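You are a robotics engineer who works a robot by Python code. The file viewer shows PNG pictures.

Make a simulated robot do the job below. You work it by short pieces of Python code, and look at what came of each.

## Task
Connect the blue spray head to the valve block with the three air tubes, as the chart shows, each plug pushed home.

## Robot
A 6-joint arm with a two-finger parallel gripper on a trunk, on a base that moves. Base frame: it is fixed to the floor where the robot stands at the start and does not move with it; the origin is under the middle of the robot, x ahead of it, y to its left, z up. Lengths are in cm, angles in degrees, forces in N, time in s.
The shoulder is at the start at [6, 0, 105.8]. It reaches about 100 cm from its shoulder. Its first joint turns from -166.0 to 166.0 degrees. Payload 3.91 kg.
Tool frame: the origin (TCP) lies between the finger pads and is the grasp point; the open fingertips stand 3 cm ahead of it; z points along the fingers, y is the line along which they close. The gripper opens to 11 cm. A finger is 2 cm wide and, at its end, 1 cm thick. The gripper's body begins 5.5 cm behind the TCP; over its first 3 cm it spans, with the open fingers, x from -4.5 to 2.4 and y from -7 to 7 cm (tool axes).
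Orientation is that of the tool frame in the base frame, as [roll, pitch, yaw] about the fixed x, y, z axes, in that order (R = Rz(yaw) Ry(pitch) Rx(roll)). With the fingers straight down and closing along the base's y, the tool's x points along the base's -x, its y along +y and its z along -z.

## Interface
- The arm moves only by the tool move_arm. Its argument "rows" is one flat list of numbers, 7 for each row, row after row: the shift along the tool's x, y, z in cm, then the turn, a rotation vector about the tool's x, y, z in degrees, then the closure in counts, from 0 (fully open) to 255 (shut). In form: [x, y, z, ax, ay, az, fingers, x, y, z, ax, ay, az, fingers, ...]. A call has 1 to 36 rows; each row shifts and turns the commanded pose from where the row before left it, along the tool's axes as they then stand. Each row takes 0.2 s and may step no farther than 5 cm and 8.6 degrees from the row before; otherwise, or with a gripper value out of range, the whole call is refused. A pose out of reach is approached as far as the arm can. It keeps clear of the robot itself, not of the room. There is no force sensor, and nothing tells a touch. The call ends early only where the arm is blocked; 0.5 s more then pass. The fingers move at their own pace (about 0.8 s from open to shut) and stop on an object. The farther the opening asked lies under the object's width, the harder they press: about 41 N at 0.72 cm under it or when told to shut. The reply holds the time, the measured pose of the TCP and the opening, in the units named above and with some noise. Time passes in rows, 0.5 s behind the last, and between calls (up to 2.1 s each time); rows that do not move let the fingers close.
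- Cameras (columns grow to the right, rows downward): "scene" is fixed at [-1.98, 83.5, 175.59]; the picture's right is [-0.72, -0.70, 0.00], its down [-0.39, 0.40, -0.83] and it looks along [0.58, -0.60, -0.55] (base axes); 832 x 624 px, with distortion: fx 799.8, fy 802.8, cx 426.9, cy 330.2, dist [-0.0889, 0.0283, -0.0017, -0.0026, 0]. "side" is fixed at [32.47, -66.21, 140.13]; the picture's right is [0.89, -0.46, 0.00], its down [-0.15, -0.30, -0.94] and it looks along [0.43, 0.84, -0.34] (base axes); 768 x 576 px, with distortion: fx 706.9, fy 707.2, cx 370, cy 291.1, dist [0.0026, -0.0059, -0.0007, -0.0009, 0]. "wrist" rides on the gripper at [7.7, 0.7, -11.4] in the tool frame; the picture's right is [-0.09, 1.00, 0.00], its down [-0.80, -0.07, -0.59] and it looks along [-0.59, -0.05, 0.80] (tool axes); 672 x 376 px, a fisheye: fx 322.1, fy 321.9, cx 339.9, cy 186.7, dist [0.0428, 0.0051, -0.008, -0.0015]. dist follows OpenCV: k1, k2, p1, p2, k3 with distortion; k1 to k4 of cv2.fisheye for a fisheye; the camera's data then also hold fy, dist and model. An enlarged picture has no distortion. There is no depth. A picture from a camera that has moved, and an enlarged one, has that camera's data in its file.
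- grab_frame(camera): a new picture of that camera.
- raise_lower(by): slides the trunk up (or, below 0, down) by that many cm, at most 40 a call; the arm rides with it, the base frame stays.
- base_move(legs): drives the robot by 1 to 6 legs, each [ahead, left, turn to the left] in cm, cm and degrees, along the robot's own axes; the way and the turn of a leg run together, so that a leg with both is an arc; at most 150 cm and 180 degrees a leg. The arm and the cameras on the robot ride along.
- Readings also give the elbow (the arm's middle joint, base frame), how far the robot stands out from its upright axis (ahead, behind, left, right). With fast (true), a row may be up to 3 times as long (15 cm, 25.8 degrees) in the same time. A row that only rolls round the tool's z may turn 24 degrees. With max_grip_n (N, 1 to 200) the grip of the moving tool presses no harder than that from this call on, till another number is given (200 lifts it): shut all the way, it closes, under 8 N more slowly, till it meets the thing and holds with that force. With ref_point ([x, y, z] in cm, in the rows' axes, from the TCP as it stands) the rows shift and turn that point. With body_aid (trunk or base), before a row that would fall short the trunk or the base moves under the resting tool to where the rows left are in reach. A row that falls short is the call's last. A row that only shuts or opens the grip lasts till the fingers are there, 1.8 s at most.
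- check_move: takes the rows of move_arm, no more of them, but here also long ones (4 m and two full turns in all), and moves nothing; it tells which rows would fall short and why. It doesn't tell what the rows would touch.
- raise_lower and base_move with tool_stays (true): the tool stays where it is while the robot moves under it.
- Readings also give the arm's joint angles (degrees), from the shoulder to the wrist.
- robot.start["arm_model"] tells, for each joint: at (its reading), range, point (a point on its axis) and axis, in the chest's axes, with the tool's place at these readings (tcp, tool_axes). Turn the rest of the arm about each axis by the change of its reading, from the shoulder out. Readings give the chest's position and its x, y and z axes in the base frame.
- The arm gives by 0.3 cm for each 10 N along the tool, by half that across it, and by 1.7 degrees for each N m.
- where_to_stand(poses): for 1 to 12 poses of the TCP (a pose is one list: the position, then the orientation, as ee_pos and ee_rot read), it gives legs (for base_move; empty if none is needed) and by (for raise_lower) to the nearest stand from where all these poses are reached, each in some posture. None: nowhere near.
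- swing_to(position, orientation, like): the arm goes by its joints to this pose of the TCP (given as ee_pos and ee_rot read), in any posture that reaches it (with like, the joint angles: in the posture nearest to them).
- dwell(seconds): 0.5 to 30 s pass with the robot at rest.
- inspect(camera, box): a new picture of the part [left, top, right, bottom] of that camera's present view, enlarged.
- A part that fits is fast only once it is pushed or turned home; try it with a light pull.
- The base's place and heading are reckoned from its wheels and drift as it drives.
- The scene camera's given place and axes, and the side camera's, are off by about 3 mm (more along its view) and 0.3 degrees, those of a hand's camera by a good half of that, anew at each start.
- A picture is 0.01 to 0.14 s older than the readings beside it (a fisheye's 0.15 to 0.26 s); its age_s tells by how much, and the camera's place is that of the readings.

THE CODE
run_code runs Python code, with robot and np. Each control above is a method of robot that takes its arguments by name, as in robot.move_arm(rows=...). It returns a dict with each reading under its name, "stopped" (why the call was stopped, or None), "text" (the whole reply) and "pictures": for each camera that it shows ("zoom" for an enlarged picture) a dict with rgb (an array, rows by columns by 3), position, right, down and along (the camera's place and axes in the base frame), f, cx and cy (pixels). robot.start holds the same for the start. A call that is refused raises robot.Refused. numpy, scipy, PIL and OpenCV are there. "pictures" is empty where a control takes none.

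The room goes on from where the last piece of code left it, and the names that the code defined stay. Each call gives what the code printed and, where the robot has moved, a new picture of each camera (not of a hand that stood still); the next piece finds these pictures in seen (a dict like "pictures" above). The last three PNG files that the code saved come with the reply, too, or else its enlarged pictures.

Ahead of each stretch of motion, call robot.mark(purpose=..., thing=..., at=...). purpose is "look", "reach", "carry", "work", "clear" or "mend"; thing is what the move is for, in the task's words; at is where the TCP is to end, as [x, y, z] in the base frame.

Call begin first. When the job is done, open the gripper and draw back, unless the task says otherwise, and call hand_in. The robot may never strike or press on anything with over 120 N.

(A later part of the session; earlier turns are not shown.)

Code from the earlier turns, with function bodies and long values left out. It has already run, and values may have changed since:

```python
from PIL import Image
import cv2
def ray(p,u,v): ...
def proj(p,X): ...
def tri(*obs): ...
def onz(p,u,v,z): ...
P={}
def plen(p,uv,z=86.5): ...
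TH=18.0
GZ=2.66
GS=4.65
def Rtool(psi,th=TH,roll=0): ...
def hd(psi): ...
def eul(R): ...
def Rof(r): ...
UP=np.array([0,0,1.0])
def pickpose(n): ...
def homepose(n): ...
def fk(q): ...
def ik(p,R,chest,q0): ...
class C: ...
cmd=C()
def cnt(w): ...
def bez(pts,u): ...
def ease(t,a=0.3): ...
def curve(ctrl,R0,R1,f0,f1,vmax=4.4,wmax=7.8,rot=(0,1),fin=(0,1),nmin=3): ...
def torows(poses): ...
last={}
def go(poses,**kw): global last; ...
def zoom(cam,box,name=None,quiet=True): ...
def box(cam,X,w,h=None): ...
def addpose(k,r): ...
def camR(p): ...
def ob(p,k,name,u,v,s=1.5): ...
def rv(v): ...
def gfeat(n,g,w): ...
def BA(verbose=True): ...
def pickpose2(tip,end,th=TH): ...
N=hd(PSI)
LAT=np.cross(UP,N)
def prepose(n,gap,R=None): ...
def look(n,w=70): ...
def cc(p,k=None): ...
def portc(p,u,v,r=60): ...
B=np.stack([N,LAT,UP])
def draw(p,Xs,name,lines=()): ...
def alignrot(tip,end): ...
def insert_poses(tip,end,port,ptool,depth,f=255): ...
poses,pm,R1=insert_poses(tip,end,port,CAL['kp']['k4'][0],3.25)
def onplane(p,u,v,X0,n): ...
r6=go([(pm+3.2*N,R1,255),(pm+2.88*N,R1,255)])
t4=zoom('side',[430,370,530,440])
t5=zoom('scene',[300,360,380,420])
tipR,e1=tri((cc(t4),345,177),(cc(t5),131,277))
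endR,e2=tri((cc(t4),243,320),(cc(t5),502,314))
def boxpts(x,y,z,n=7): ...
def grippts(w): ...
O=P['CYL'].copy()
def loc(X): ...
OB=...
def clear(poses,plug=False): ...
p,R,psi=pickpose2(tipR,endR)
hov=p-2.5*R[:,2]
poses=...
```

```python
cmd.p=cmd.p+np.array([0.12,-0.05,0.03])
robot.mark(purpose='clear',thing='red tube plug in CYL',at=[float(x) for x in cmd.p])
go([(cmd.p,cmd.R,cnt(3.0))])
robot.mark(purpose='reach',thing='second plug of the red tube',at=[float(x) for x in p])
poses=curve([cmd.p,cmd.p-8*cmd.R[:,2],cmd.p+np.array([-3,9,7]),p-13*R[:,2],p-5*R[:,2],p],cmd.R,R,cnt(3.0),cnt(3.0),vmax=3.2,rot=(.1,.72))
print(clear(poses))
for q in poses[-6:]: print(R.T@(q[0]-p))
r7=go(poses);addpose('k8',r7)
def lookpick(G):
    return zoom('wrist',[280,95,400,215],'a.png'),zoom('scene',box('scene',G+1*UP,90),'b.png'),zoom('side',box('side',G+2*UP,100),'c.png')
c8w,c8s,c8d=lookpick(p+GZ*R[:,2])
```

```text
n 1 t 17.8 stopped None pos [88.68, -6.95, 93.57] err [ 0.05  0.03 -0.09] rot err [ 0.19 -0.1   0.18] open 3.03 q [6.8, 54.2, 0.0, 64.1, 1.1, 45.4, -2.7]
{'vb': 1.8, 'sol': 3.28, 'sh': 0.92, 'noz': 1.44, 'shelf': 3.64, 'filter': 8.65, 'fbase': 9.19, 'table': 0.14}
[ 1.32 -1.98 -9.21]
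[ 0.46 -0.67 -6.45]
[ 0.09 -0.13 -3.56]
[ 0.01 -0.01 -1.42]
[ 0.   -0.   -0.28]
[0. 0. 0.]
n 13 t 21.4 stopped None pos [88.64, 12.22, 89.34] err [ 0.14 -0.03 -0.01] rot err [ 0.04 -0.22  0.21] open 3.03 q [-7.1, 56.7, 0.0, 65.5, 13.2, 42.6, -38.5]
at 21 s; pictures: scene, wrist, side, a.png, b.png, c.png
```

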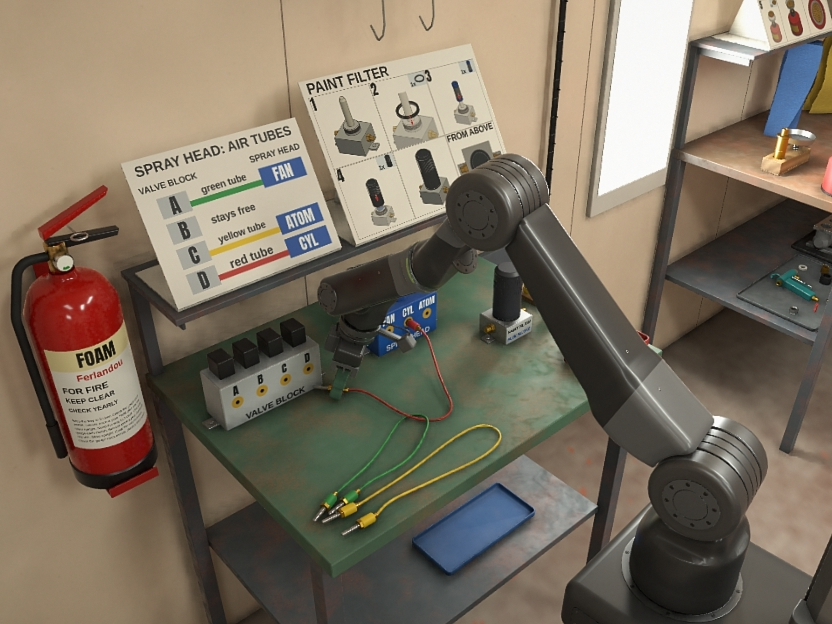

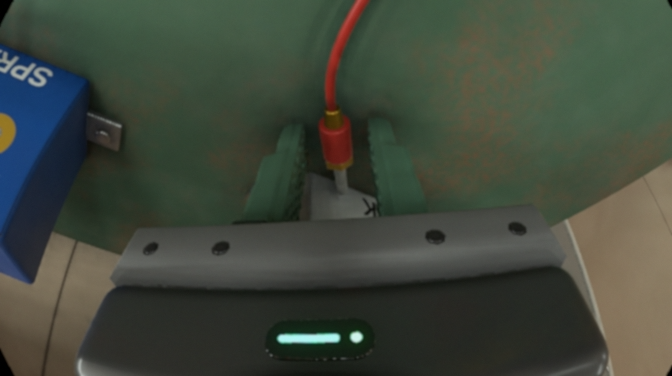

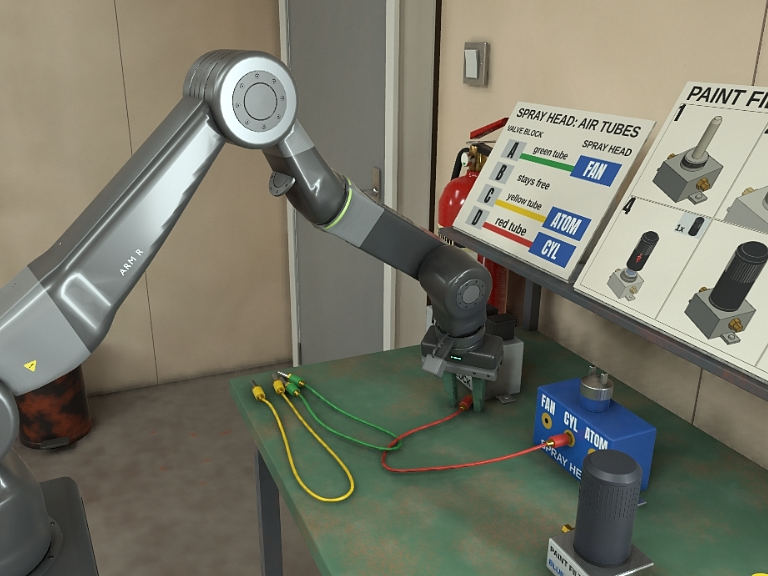

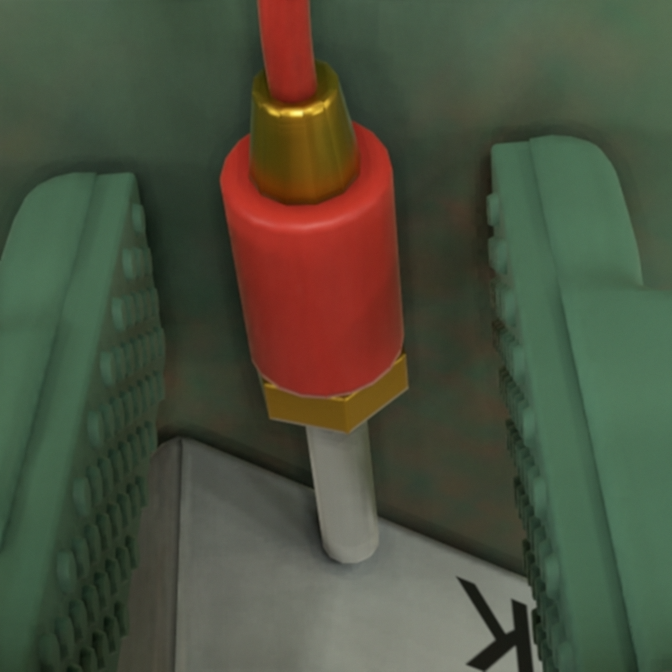

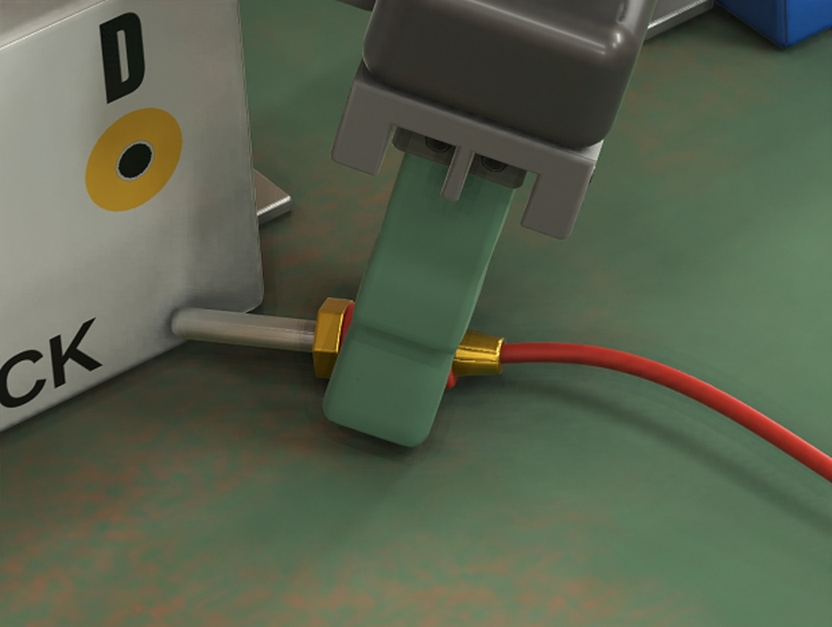

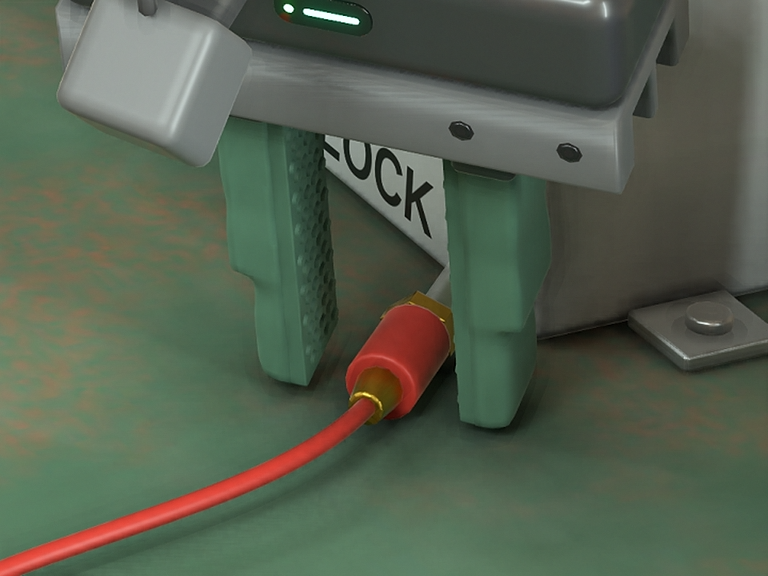

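```python
TIPT=np.array([-GS*np.cos(np.radians(TH)),0,GZ+GS*np.sin(np.radians(TH))])
go([(cmd.p,cmd.R,255)])
p,R=prepose('D',1.2)
t0=cmd.p+cmd.R@TIPT;t1_=p+R@TIPT
tp=curve([t0,t0-2.2*N+1.0*UP,t1_-1.6*N+0.3*UP,t1_],cmd.R,R,255,255,vmax=1.5,wmax=7.0,rot=(.1,.95))
poses=[(q[0]-q[1]@TIPT,q[1],q[2]) for q in tp]
for q in tp: print(loc(q[0]))
print(clear(poses,True))
robot.mark(purpose='carry',thing='second red plug to port D',at=[float(x) for x in p])
r8=go(poses);addpose('k9',r8)
def look(n,w=70):
    X=P[n]-2.5*N
    a=zoom('wrist',[280,105,400,225],'a.png');b=zoom('scene',box('scene',X,w),'b.png');c=zoom('side',box('side',X,w*1.3),'c.png');return a,b,c
c9w,c9s,c9d=look('D')
```

```text
n 1 t 22.2 stopped None pos [88.69, 12.26, 89.37] err [0.19 0.01 0.02] rot err [ 0.04 -0.22  0.21] open 1.33 q [-7.2, 56.7, 0.0, 65.3, 13.2, 42.8, -38.4]
[-0.21 22.77 86.88]
[-0.64 22.78 87.14]
[-1.24 22.82 87.71]
[-1.73 22.89 88.45]
[-2.05 22.99 89.28]
[-2.14 23.1  90.15]
[-1.82 23.21 90.89]
[-1.34 23.24 91.02]
[-1.21 23.24 91.01]
{'vb': 0.21, 'sol': 3.36, 'sh': 5.64, 'noz': 10.84, 'shelf': 4.81, 'filter': 23.61, 'fbase': 21.98, 'table': 0.19}
n 9 t 24.5 stopped None pos [86.23, 16.49, 93.47] err [-0.1  -0.   -0.07] rot err [ 0.07 -0.31  0.18] open 1.33 q [-16.0, 50.7, 0.0, 74.2, -9.9, 38.1, 26.9]
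at 25 s; pictures: scene, wrist, side, a.png, b.png, c.png
```

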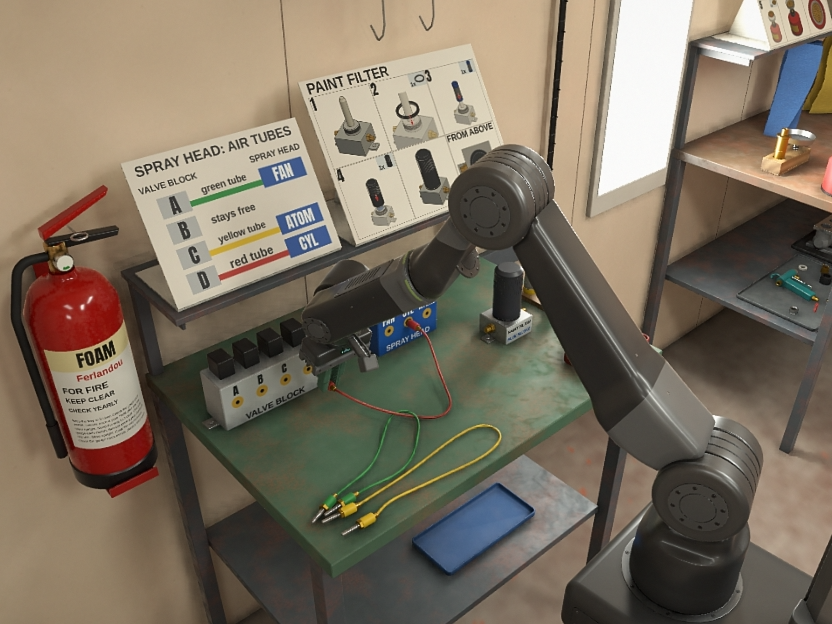

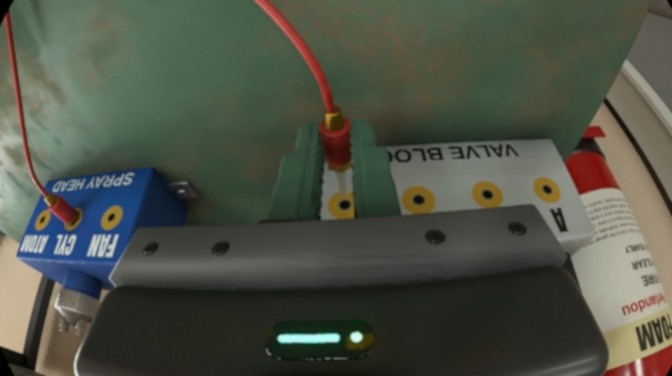

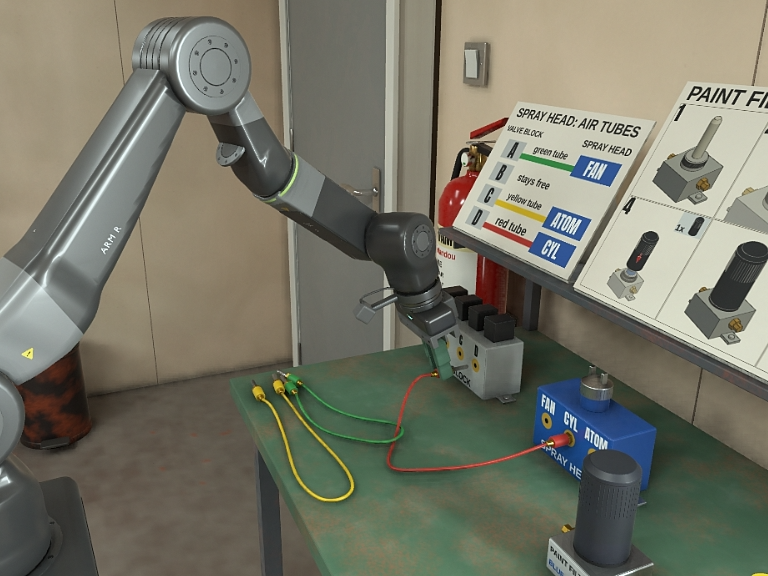

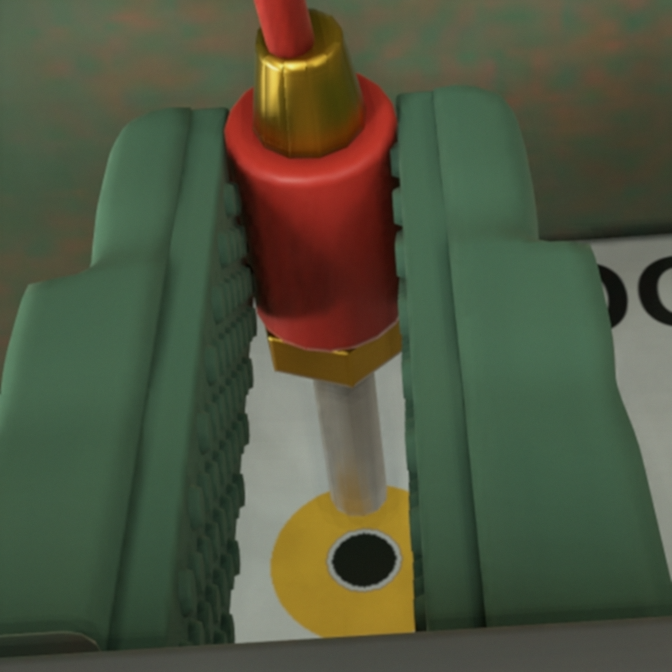

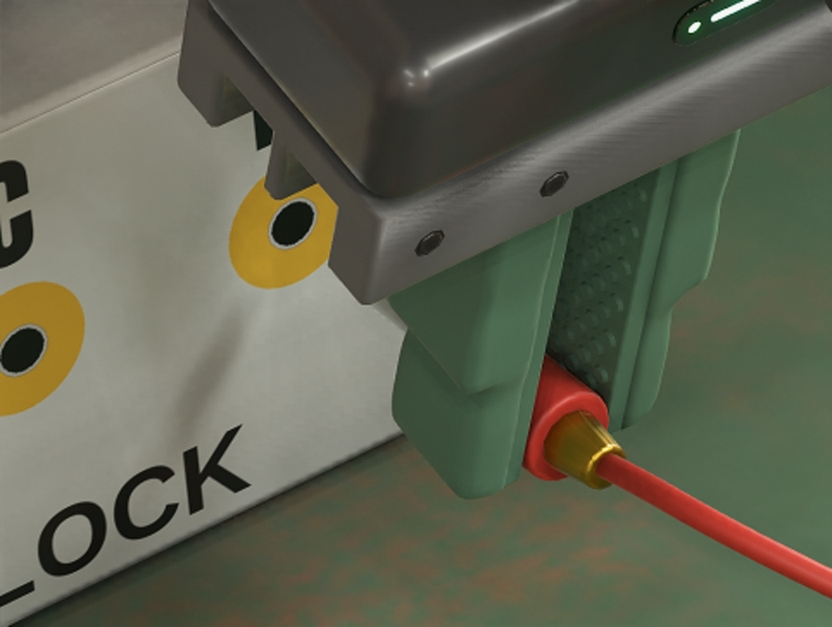

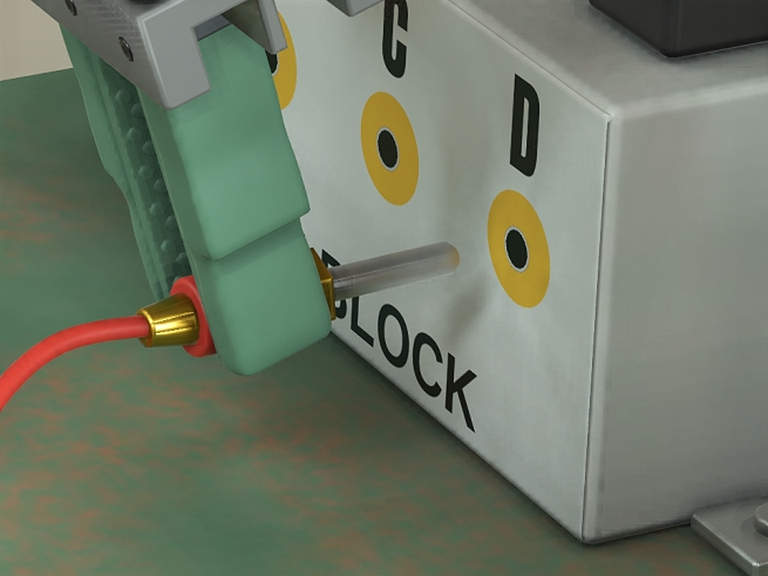

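```python
def tied(p,k,n,uv):
    q=cc(p,k)
    if uv is not None:
        c=portc(p,*uv);d=c-proj(q,P[n])[0];q['cx']+=d[0];q['cy']+=d[1];print(p['cam'],'port',c,'shift',d)
    return q
def meas(n,tips,ends):
    tip,e=tri(*tips);end,e2=tri(*ends);port=P[n]
    print('tip-port',B@(tip-port),e,'end-port',B@(end-port),e2,'len',np.linalg.norm(tip-end))
    a=B@(tip-end);print('yaw',np.degrees(a[1]/a[0]),'pitch',np.degrees(a[2]/a[0]))
    return tip,end,port
w=tied(c9w,'k9','D',(364,560));s=tied(c9s,'k9','D',(293,222));d=tied(c9d,'k9','D',(516,248))
tip,end,port=meas('D',[(w,359,497),(d,455,256)],[(s,606,465),(d,145,327),(w,287,42)])
for q,nm in ((w,'a.png'),(s,'b.png'),(d,'c.png')): draw(q,[tip,end,port],nm,[(port,port-8*N)])
```

```text
wrist port [363.72 559.69] shift [-1.08 -5.65]
scene port [292.25 223.11] shift [0.07 1.  ]
side port [516.22 248.7 ] shift [-0.92  0.65]
tip-port [-1.33  0.04  0.05] [0.04 0.04] end-port [-7.89 -0.11 -0.05] [0.02 0.01 0.03] len 6.5649340270266565
yaw 1.2765645892232227 pitch 0.8243737451859474
at 25 s; pictures: a.png, b.png, c.png
```

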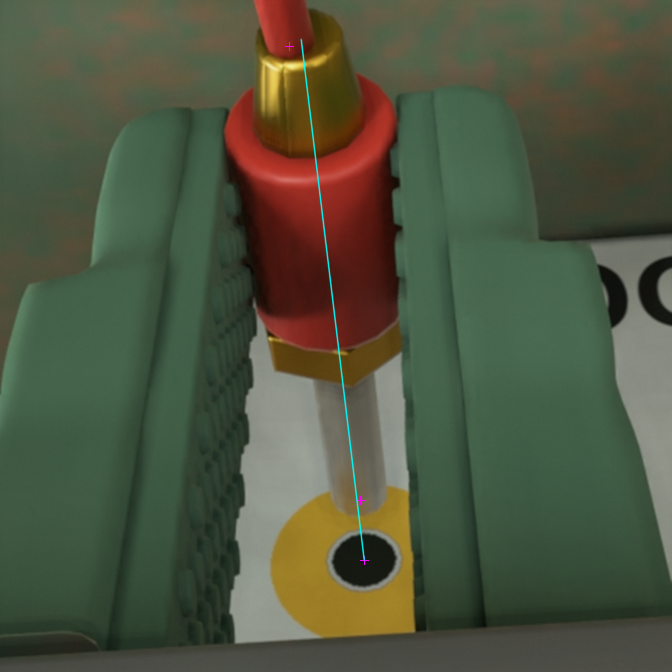

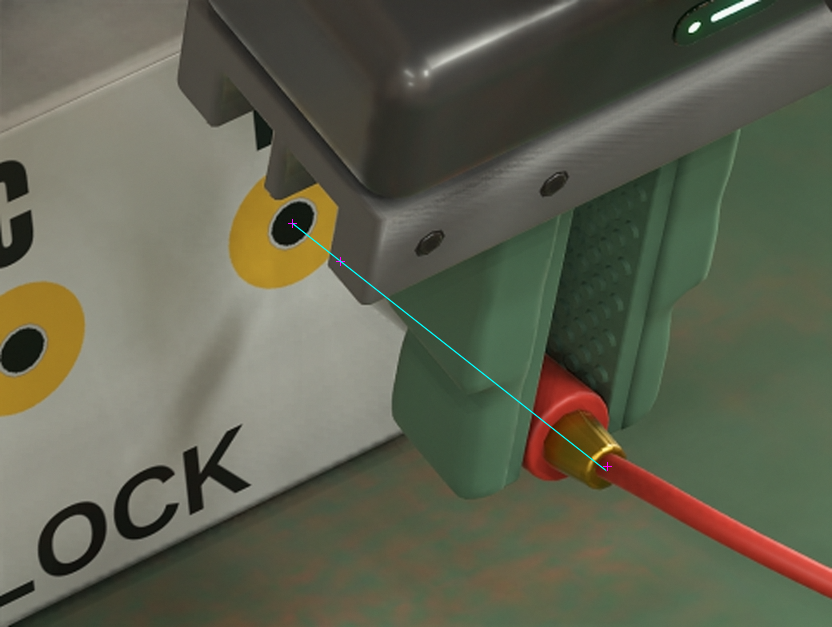

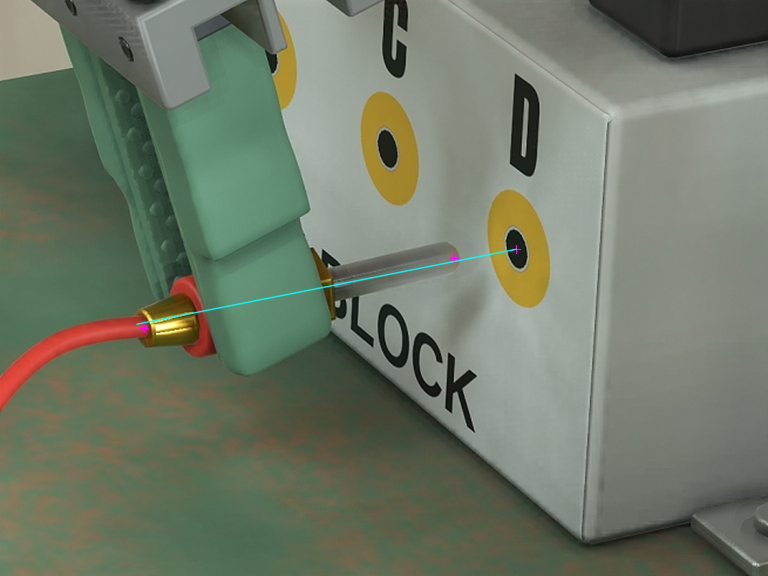

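```python
end2=end+0.07*LAT;tip2=tip+0.02*UP-0.01*LAT
def insert(tip,end,port,depth=3.58):
    poses,pm,R1=insert_poses(tip,end,port,np.array(last['ee_pos']),depth)
    poses.insert(-1,(pm+3.25*N,R1,255))
    return poses,pm,R1
poses,pm,R1=insert(tip2,end2,port)
robot.mark(purpose='work',thing='second red plug into port D',at=[float(x) for x in pm+3*N])
r9=go(poses);addpose('k10',r9)
c10w,c10s,c10d=look('D')
```

```text
n 12 t 27.2 stopped None pos [90.76, 16.2, 93.59] err [-0.51  0.05  0.03] rot err [-0.14  0.51  0.17] open 1.33 q [-14.6, 56.0, 0.0, 62.3, -7.7, 46.4, 23.8]
at 27 s; pictures: scene, wrist, side, a.png, b.png, c.png
```

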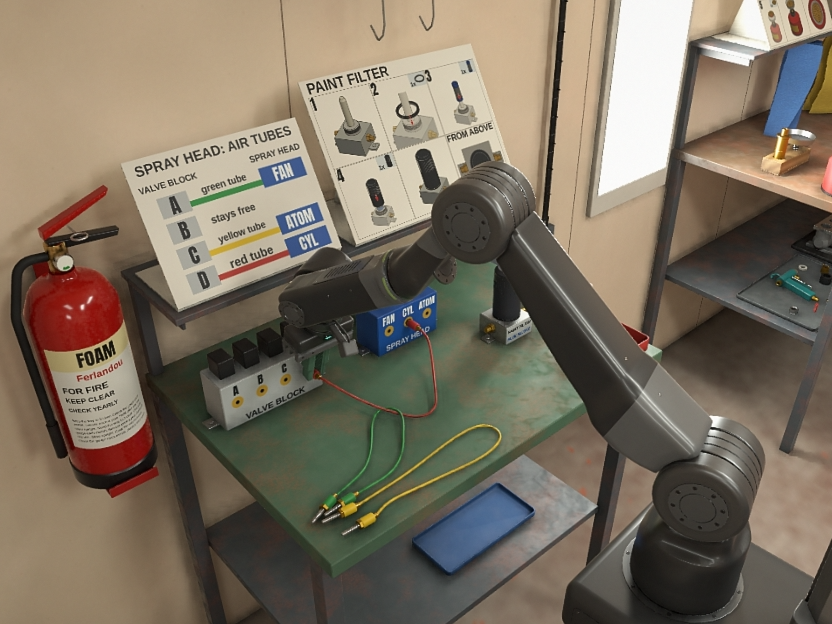

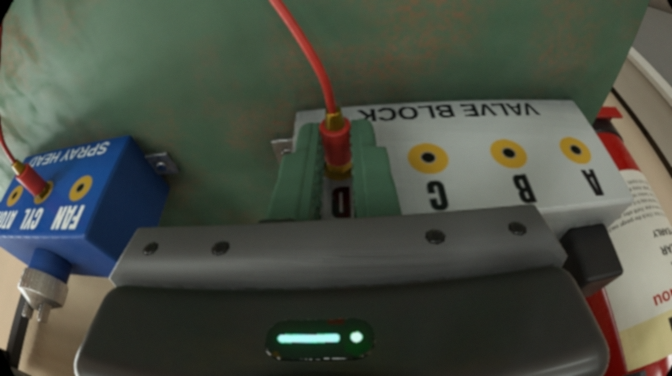

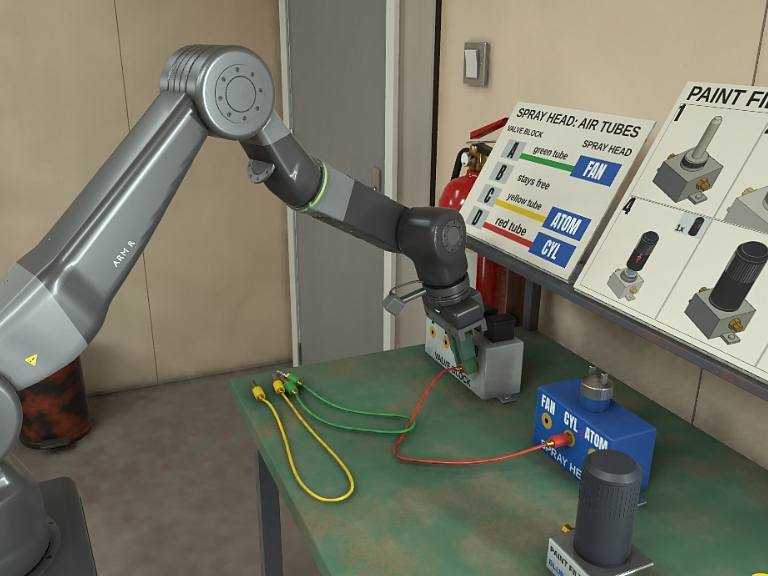

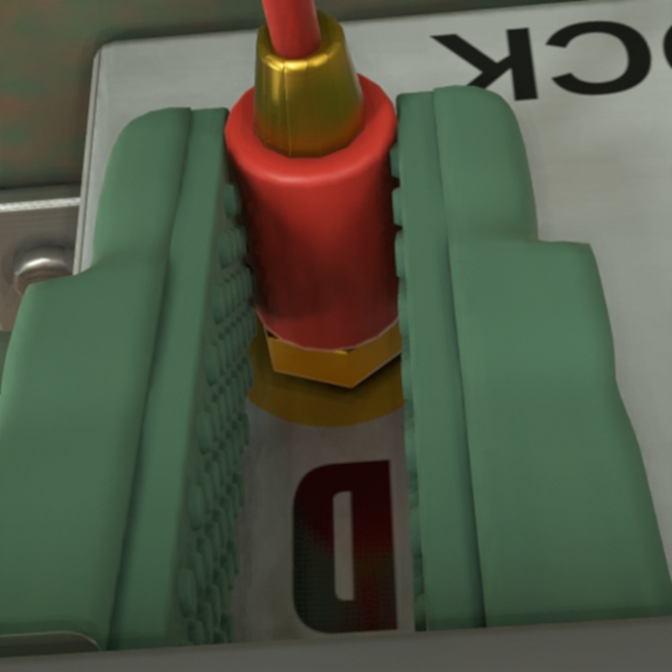

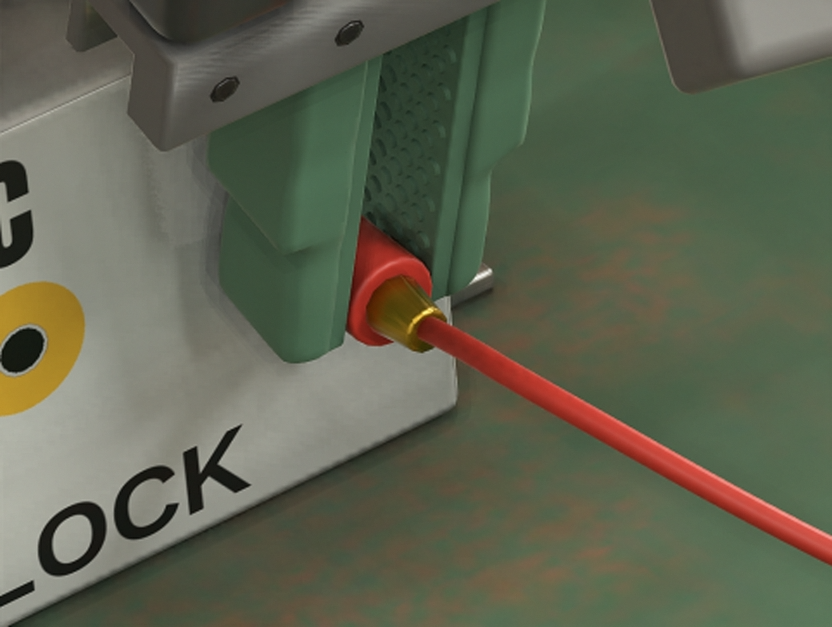

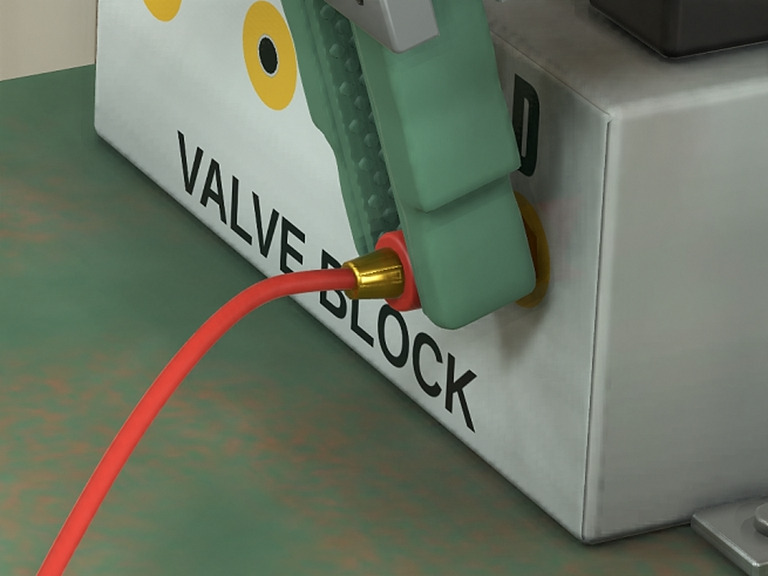

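```python
s=tied(c9s,'k9','D',(293,222));d=tied(c9d,'k9','D',(516,248))
e10,e=tri((s,426,329),(d,350,279));print(B@(e10-P['D']),e)
w=cc(c10w,'k10');rt=onplane(w,335,427,port,N);hx=onplane(w,352,387,port,N);print(B@(rt-port),B@(hx-port),(rt-hx)[2])
u1=zoom('scene',box('scene',P['CYL']-1.5*N,50),'a.png');u2=zoom('side',box('side',P['CYL']-1.5*N,65),'b.png')
u3=zoom('side',box('side',P['D']-1.5*N,45),'c.png')
```

```text
scene port [292.25 223.11] shift [0.07 1.  ]
side port [516.22 248.7 ] shift [-0.92  0.65]
[-3.54  0.03  0.04] [0. 0.]
[ 0.   -0.02  1.32] [0.   0.15 0.86] 0.465842016835893
at 27 s; pictures: a.png, b.png, c.png
```

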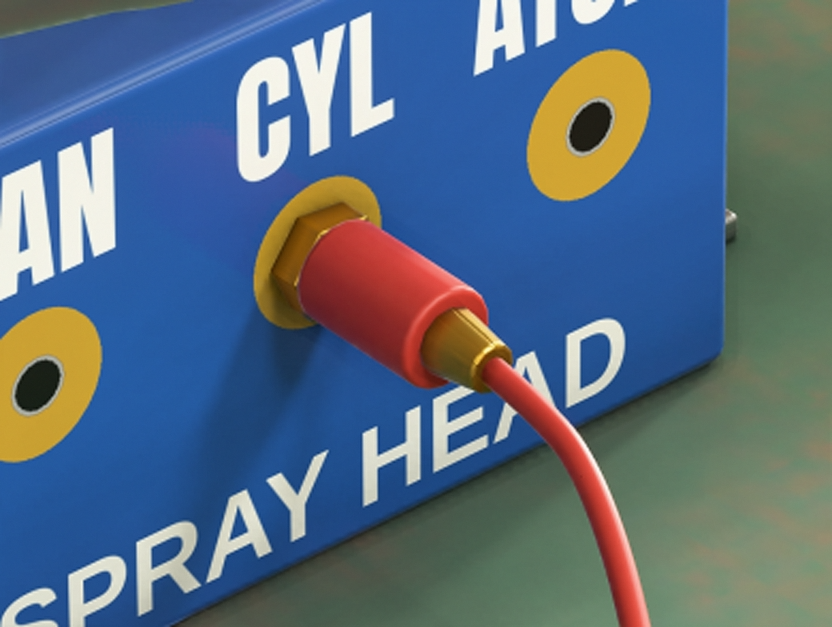

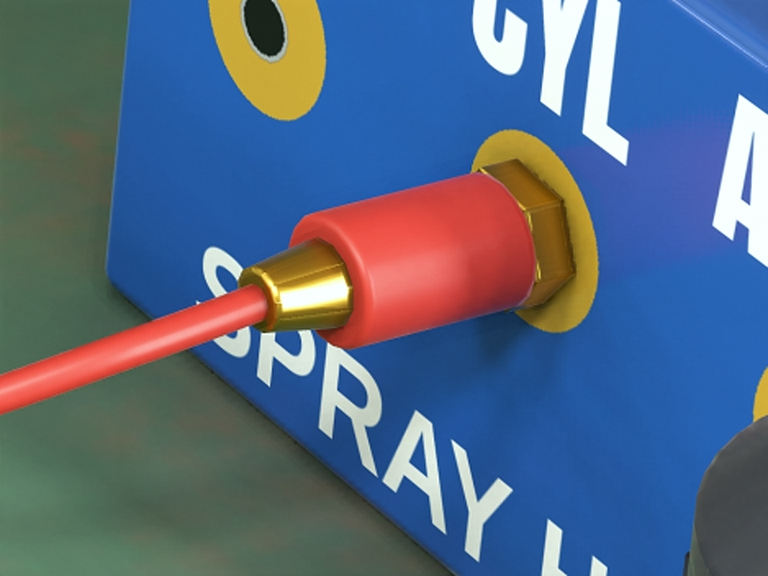

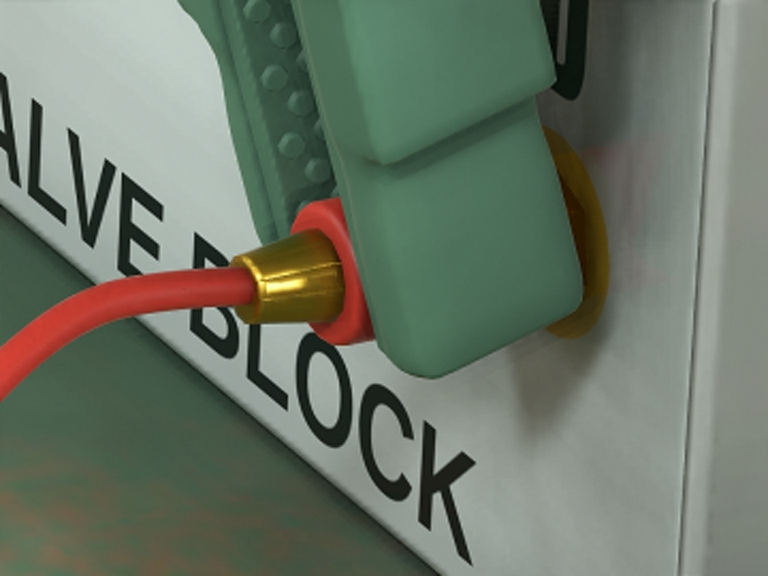

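```python
robot.mark(purpose='work',thing='red plug in port D, light pull',at=[float(x) for x in pm+2.85*N])
r10=go([(pm+3.2*N,R1,255),(pm+2.85*N,R1,255)]);addpose('k11',r10)
u4=zoom('side',box('side',P['D']-1.5*N,45),'a.png')
t2=zoom('scene',[300,475,390,545],'b.png')
t3=zoom('side',[240,355,340,420],'c.png')
```

```text
n 2 t 28.0 stopped None pos [90.74, 16.19, 93.56] err [ 0.2  -0.01 -0.  ] rot err [-0.07  0.21  0.2 ] open 1.33 q [-14.7, 55.5, 0.0, 63.4, -7.9, 45.3, 24.1]
at 28 s; pictures: scene, wrist, side, a.png, b.png, c.png
```

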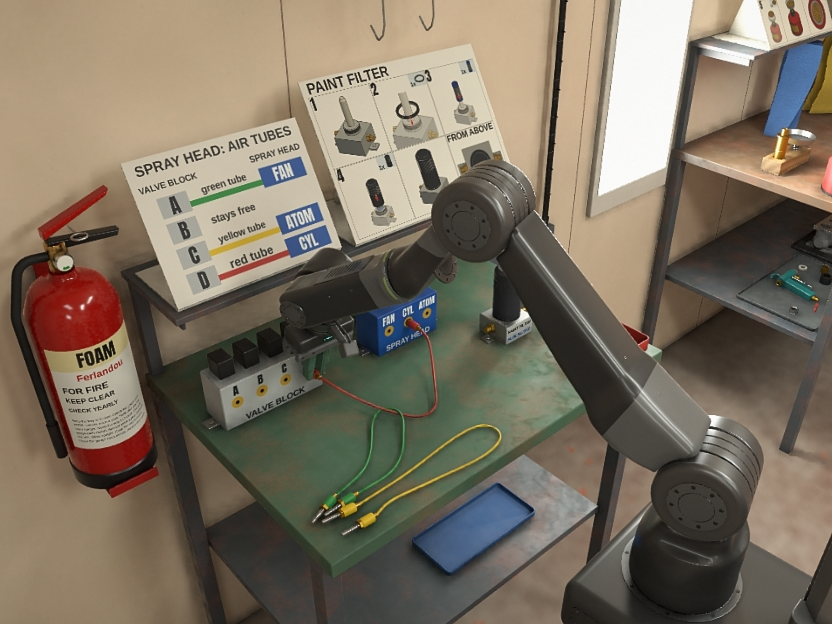

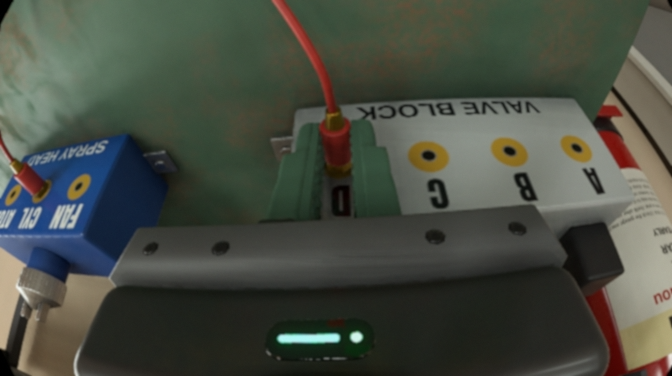

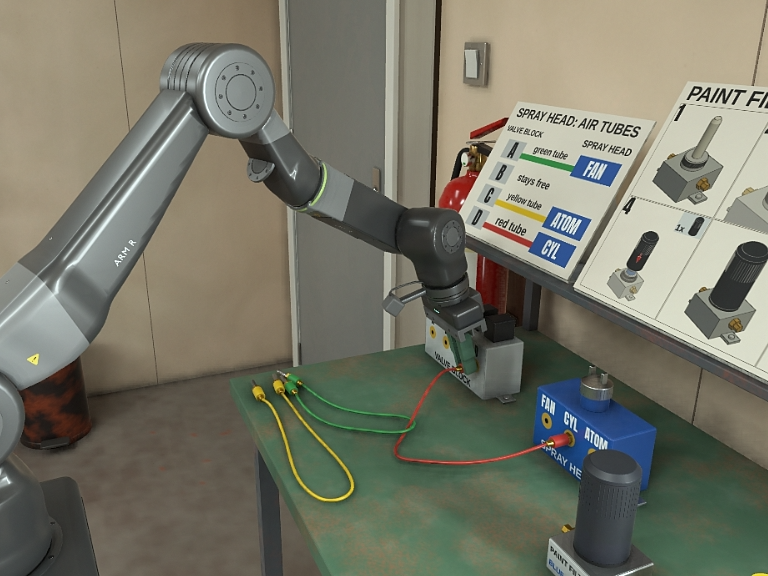

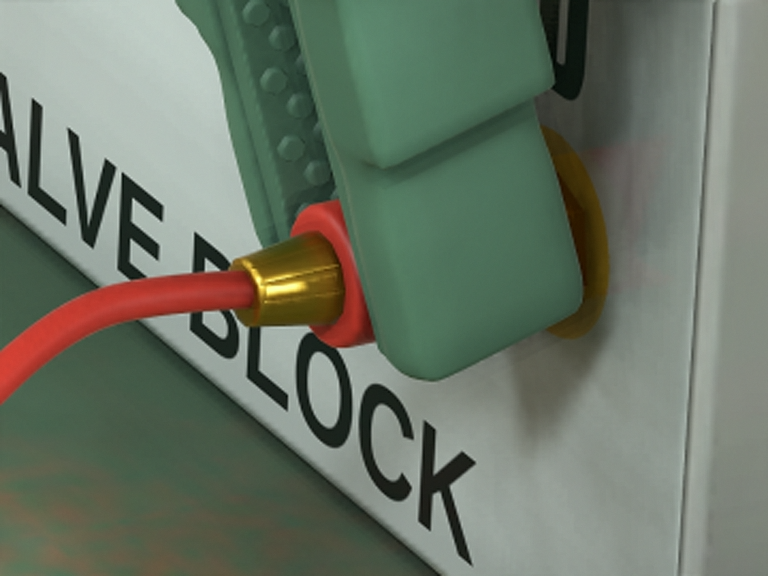

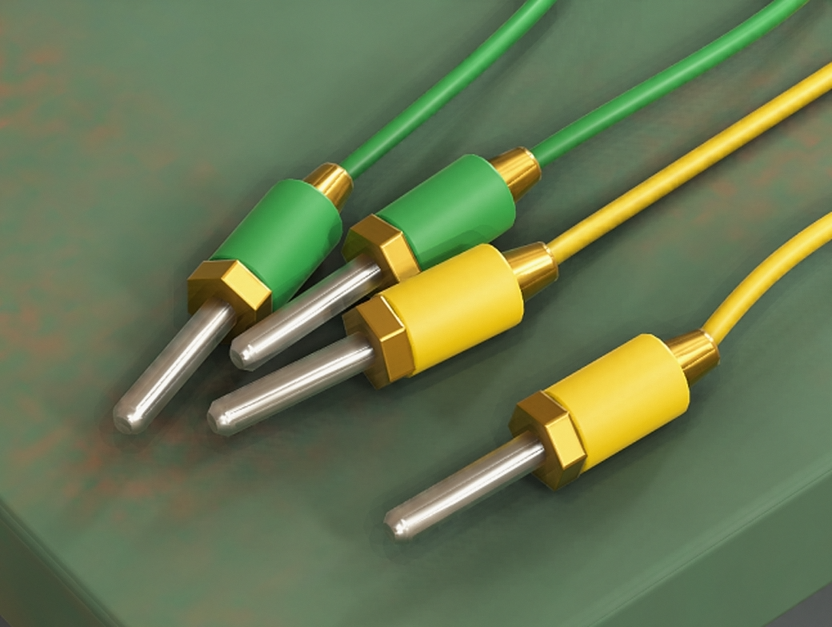

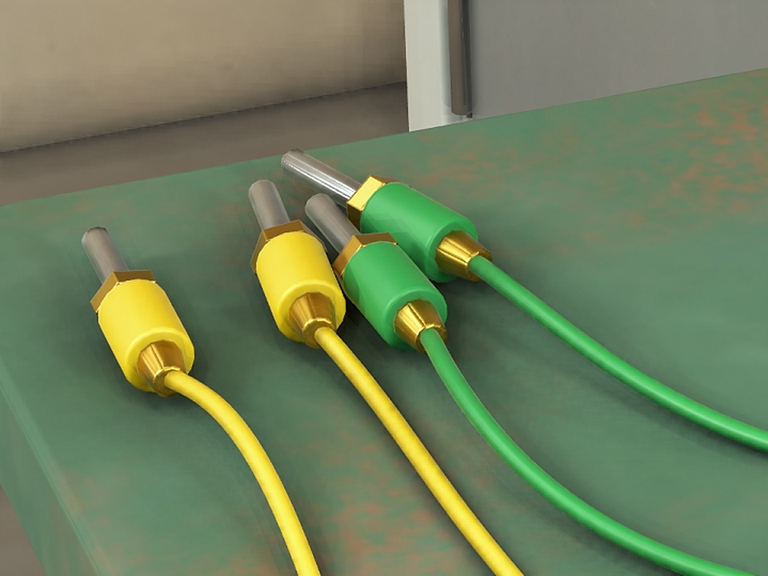

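```python
s,d=cc(t2),cc(t3)
PL={}
for n,(ts,td,es,ed) in dict(G1=((124,421),(288,158),(342,177),(480,265)),G2=((243,353),(317,205),(533,161),(429,337)),Y1=((220,418),(261,191),(550,257),(322,334)),Y2=((398,524),(94,237),(708,345),(170,381))).items():
    a,e=tri((s,*ts),(d,*td));b,e2=tri((s,*es),(d,*ed));PL[n]=(a,b);print(n,a,e,b,e2,np.linalg.norm(a-b),np.degrees(np.arctan2(*(a-b)[[1,0]])))
def plan(PL,extra=(),c=(67,30),sc=45,name='a.png'):
    im=np.full((800,800,3),235,np.uint8)
    f=lambda X:(int(400+(X[0]-c[0])*sc),int(400-(X[1]-c[1])*sc))
    for i in range(-9,10):
        cv2.line(im,f((c[0]+i,c[1]-10)),f((c[0]+i,c[1]+10)),(210,210,210),1);cv2.line(im,f((c[0]-10,c[1]+i)),f((c[0]+10,c[1]+i)),(210,210,210),1)
        cv2.putText(im,str(c[0]+i),(f((c[0]+i,0))[0],795),0,.4,(0,0,0));cv2.putText(im,str(c[1]+i),(2,f((0,c[1]+i))[1]),0,.4,(0,0,0))
    for n,(a,b) in PL.items():
        u=(a-b)[:2]/np.linalg.norm((a-b)[:2]);v=np.array([-u[1],u[0]]);t=(a+b)[:2]/2+3.29*u
        col={'G':(40,160,60),'Y':(220,190,20),'R':(220,40,40)}[n[0]]
        for s0,s1,r,cl in ((0,3,.27,(130,130,130)),(3,3.5,.76,(170,120,20)),(3.5,5.68,.74,col),(5.68,6.58,.42,(170,120,20)),(6.58,9,.18,col)):
            cv2.fillPoly(im,[np.array([f(t-s0*u+r*v),f(t-s1*u+r*v),f(t-s1*u-r*v),f(t-s0*u-r*v)])],cl)
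    for poly in extra: cv2.polylines(im,[np.array([f(x) for x in poly])],True,(0,0,255),2)
    Image.fromarray(im).save(name)
def fingers(p,R,w):
    return [[p+R@np.array([x,y,z]) for x,y,z in ((1,sg*w/2,3),(1,sg*(w/2+1),3),(-1,sg*(w/2+1),3),(-1,sg*w/2,3))] for sg in (1,-1)]
pg,Rg,_=pickpose2(*PL['G1'])
plan(PL,fingers(pg,Rg,2.0))
v1=zoom('scene',[300,370,520,550],'b.png');v2=zoom('side',[235,350,465,520],'c.png')
```

```text
G1 [67.28 36.3  86.93] [0.01 0.01] [69.19 30.   86.75] [0.03 0.03] 6.582191297090779 106.91116530523406
G2 [67.06 33.92 86.91] [0.01 0.01] [67.06 27.46 86.8 ] [0.01 0.01] 6.462860486805412 89.92340146008678
Y1 [66.22 35.11 86.9 ] [0. 0.] [65.2  28.72 86.73] [0.01 0.01] 6.479461234005534 80.88895651792888
Y2 [62.3  34.57 86.97] [0.01 0.01] [61.76 28.21 86.75] [0. 0.] 6.392464067339494 85.12199737379578
at 28 s; pictures: a.png, b.png, c.png
```

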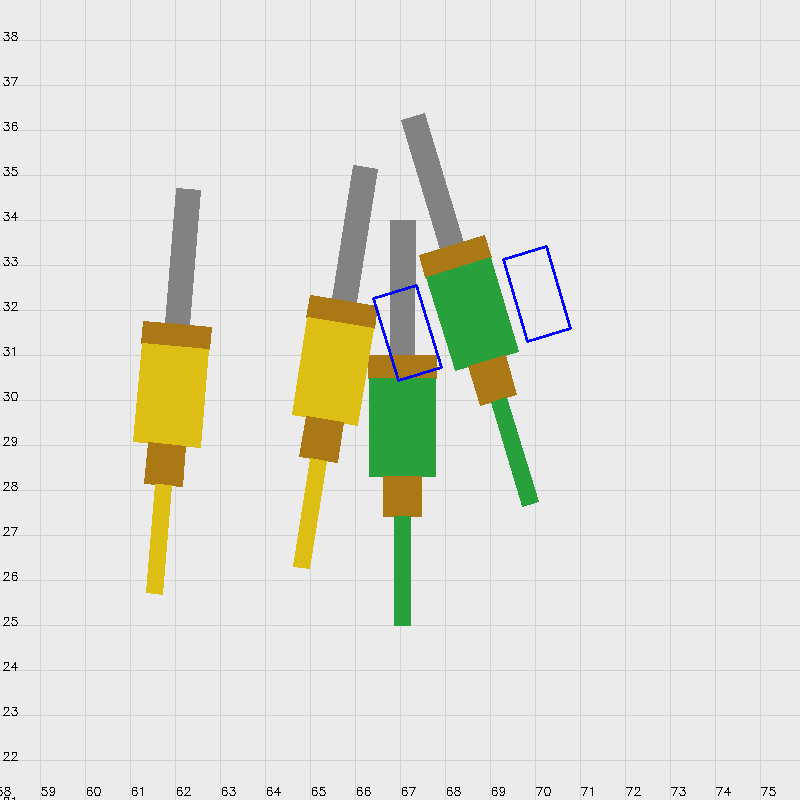

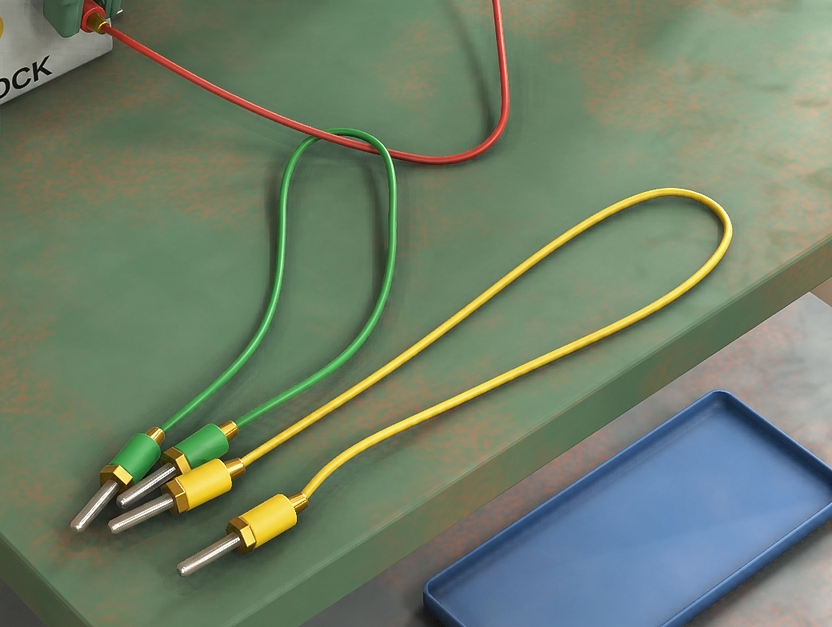

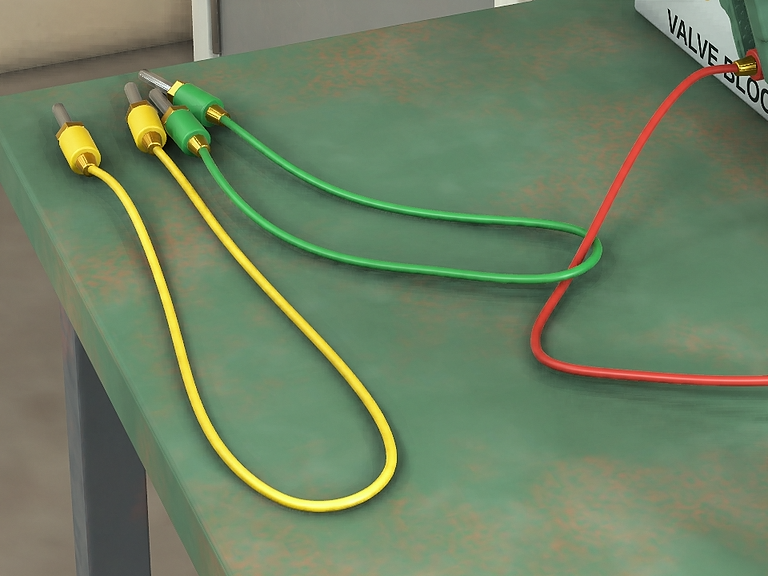

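```python
def curve3(pa,uva,pb,uvb):
    uvb=np.array(uvb,float);t=np.linspace(0,len(uvb)-1,400);ub=np.stack([np.interp(t,np.arange(len(uvb)),uvb[:,k]) for k in (0,1)],1)
    out=[]
    for uv in uva:
        best=min((tri((pa,*uv),(pb,*x)) for x in ub),key=lambda r:r[1][0]);out.append(best[0])
    return np.array(out)
# G1 tube: centre line in both pictures
def centreline(p,seed,cols):
    im=p['rgb'].astype(int);m=(im[...,1]-im[...,0]>55)&(im[...,1]-im[...,2]>45);out=[];v=seed
    for u in cols:
        vs=np.where(m[:,u])[0];vs=vs[np.abs(vs-v)<32];
        if len(vs)==0: break
        v=vs.mean();out.append((u,v))
    return out
ca=centreline(t2,160,range(360,530,15));cb=centreline(t3,275,range(495,760,15));print(ca,cb)
X=curve3(s,ca,d,cb);print(X,np.linalg.norm(X-PL['G1'][0],axis=1))
ca2=centreline(t2,147,range(555,780,20));cb2=centreline(t3,365,range(440,700,8))
print(curve3(s,ca2,d,cb2))
```

```text
[(360, np.float64(159.5)), (375, np.float64(147.5)), (390, np.float64(135.0)), (405, np.float64(123.0)), (420, np.float64(111.0)), (435, np.float64(98.5)), (450, np.float64(85.0)), (465, np.float64(72.5)), (480, np.float64(59.5)), (495, np.float64(46.5)), (510, np.float64(32.0)), (525, np.float64(17.0))] [(495, np.float64(276.5)), (510, np.float64(287.5)), (525, np.float64(300.0)), (540, np.float64(311.0)), (555, np.float64(323.0)), (570, np.float64(334.0)), (585, np.float64(345.0)), (600, np.float64(356.0)), (615, np.float64(366.0)), (630, np.float64(375.5)), (645, np.float64(384.5)), (660, np.float64(393.5)), (675, np.float64(401.0)), (690, np.float64(409.0)), (705, np.float64(416.0)), (720, np.float64(423.0)), (735, np.float64(429.5)), (750, np.float64(435.0))]
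[[69.33 29.48 86.7 ]
 [69.22 29.21 86.85]
 [69.13 28.93 87.02]
 [69.05 28.64 87.14]
 [69.02 28.31 87.22]
 [69.03 27.96 87.28]
 [69.2  27.47 87.14]
 [69.21 27.12 87.18]
 [69.26 26.73 87.19]
 [69.35 26.3  87.15]
 [69.5  25.82 87.07]
 [69.68 25.32 86.96]] [ 7.12  7.35  7.59  7.87  8.18  8.52  9.03  9.38  9.78 10.21 10.71 11.23]
[[70.14 24.43 82.83]
 [69.91 24.14 83.1 ]
 [69.65 23.87 83.39]
 [69.35 23.64 83.71]
 [69.07 23.38 84.02]
 [68.75 23.17 84.37]
 [68.46 22.93 84.7 ]
 [66.61 24.04 87.02]
 [66.6  23.57 86.99]
 [66.64 23.06 86.92]
 [66.79 22.45 86.71]
 [66.66 22.07 86.89]]
at 28 s; pictures: none, as the robot has not moved
```

```python
for z in (86.4,86.6,86.75):
    print(z,[onz(s,*uv,z)[:2].round(2).tolist() for uv in ca[1:9:2]],[onz(d,*uv,z)[:2].round(2).tolist() for uv in cb[0:9:2]])
Rp=Rtool(98,8);Gp=np.array([69.78,27.2,86.31]);pp_=Gp-3.0*Rp[:,2]
plan(PL,fingers(pp_,Rp,1.4))
poses=curve([cmd.p,cmd.p-9*cmd.R[:,2],np.array([77,22,99.5]),pp_-13*Rp[:,2],pp_-5*Rp[:,2],pp_],cmd.R,Rp,cnt(3.0),cnt(1.4),vmax=3.2,rot=(.08,.82),fin=(.3,.7))
print(len(poses),clear(poses))
for q in poses: print(q[0]+3*q[1][:,2],Rp.T@(q[0]-pp_),q[2])
```

```text
86.4 [[69.57, 28.94], [69.65, 28.18], [69.73, 27.41], [69.84, 26.62]] [[69.56, 30.04], [69.72, 28.77], [69.88, 27.55], [70.06, 26.39], [70.25, 25.29]]
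86.6 [[69.41, 29.06], [69.49, 28.3], [69.57, 27.54], [69.68, 26.75]] [[69.42, 29.68], [69.58, 28.42], [69.74, 27.2], [69.92, 26.05], [70.11, 24.95]]
86.75 [[69.29, 29.15], [69.37, 28.39], [69.45, 27.63], [69.56, 26.84]] [[69.32, 29.41], [69.47, 28.15], [69.64, 26.94], [69.81, 25.79], [70.0, 24.69]]
23 {'vb': 0.63, 'sol': 2.17, 'sh': 10.95, 'noz': 15.3, 'shelf': 4.13, 'filter': 31.7, 'fbase': 29.82, 'table': 0.12}
[91.39 16.13 90.78] [ 12.62 -19.    -6.19] 185
[91.28 16.15 91.1 ] [ 12.54 -18.9   -6.5 ] 185
[91.03 16.2  91.71] [ 12.38 -18.66  -7.1 ] 185
[90.54 16.37 92.61] [ 12.07 -18.2   -7.96] 185
[89.68 16.7  93.68] [ 11.54 -17.41  -8.98] 185
[88.4  17.25 94.75] [ 10.76 -16.24  -9.95] 185
[86.77 17.98 95.64] [  9.77 -14.76 -10.72] 185
[84.96 18.82 96.27] [  8.69 -13.14 -11.21] 190
[83.1  19.69 96.66] [  7.59 -11.47 -11.47] 194
[81.21 20.59 96.87] [  6.48  -9.8  -11.53] 198
[79.31 21.5  96.91] [  5.37  -8.12 -11.42] 202
[77.43 22.41 96.75] [  4.27  -6.46 -11.11] 206
[75.58 23.33 96.37] [  3.2   -4.84 -10.59] 210
[73.82 24.22 95.69] [ 2.19 -3.32 -9.76] 214
[72.26 25.06 94.61] [ 1.31 -1.98 -8.55] 218
[71.06 25.78 93.1 ] [ 0.65 -0.98 -6.95] 223
[70.33 26.31 91.37] [ 0.26 -0.39 -5.15] 223
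[69.99 26.66 89.74] [ 0.08 -0.12 -3.47] 223
[69.85 26.9  88.38] [ 0.02 -0.03 -2.09] 223
[69.81 27.05 87.37] [ 0.   -0.   -1.07] 223
[69.79 27.14 86.73] [ 0.   -0.   -0.42] 223
[69.78 27.19 86.4 ] [ 0.   -0.   -0.09] 223
[69.78 27.2  86.31] [0. 0. 0.] 223
at 28 s; pictures: a.png
```

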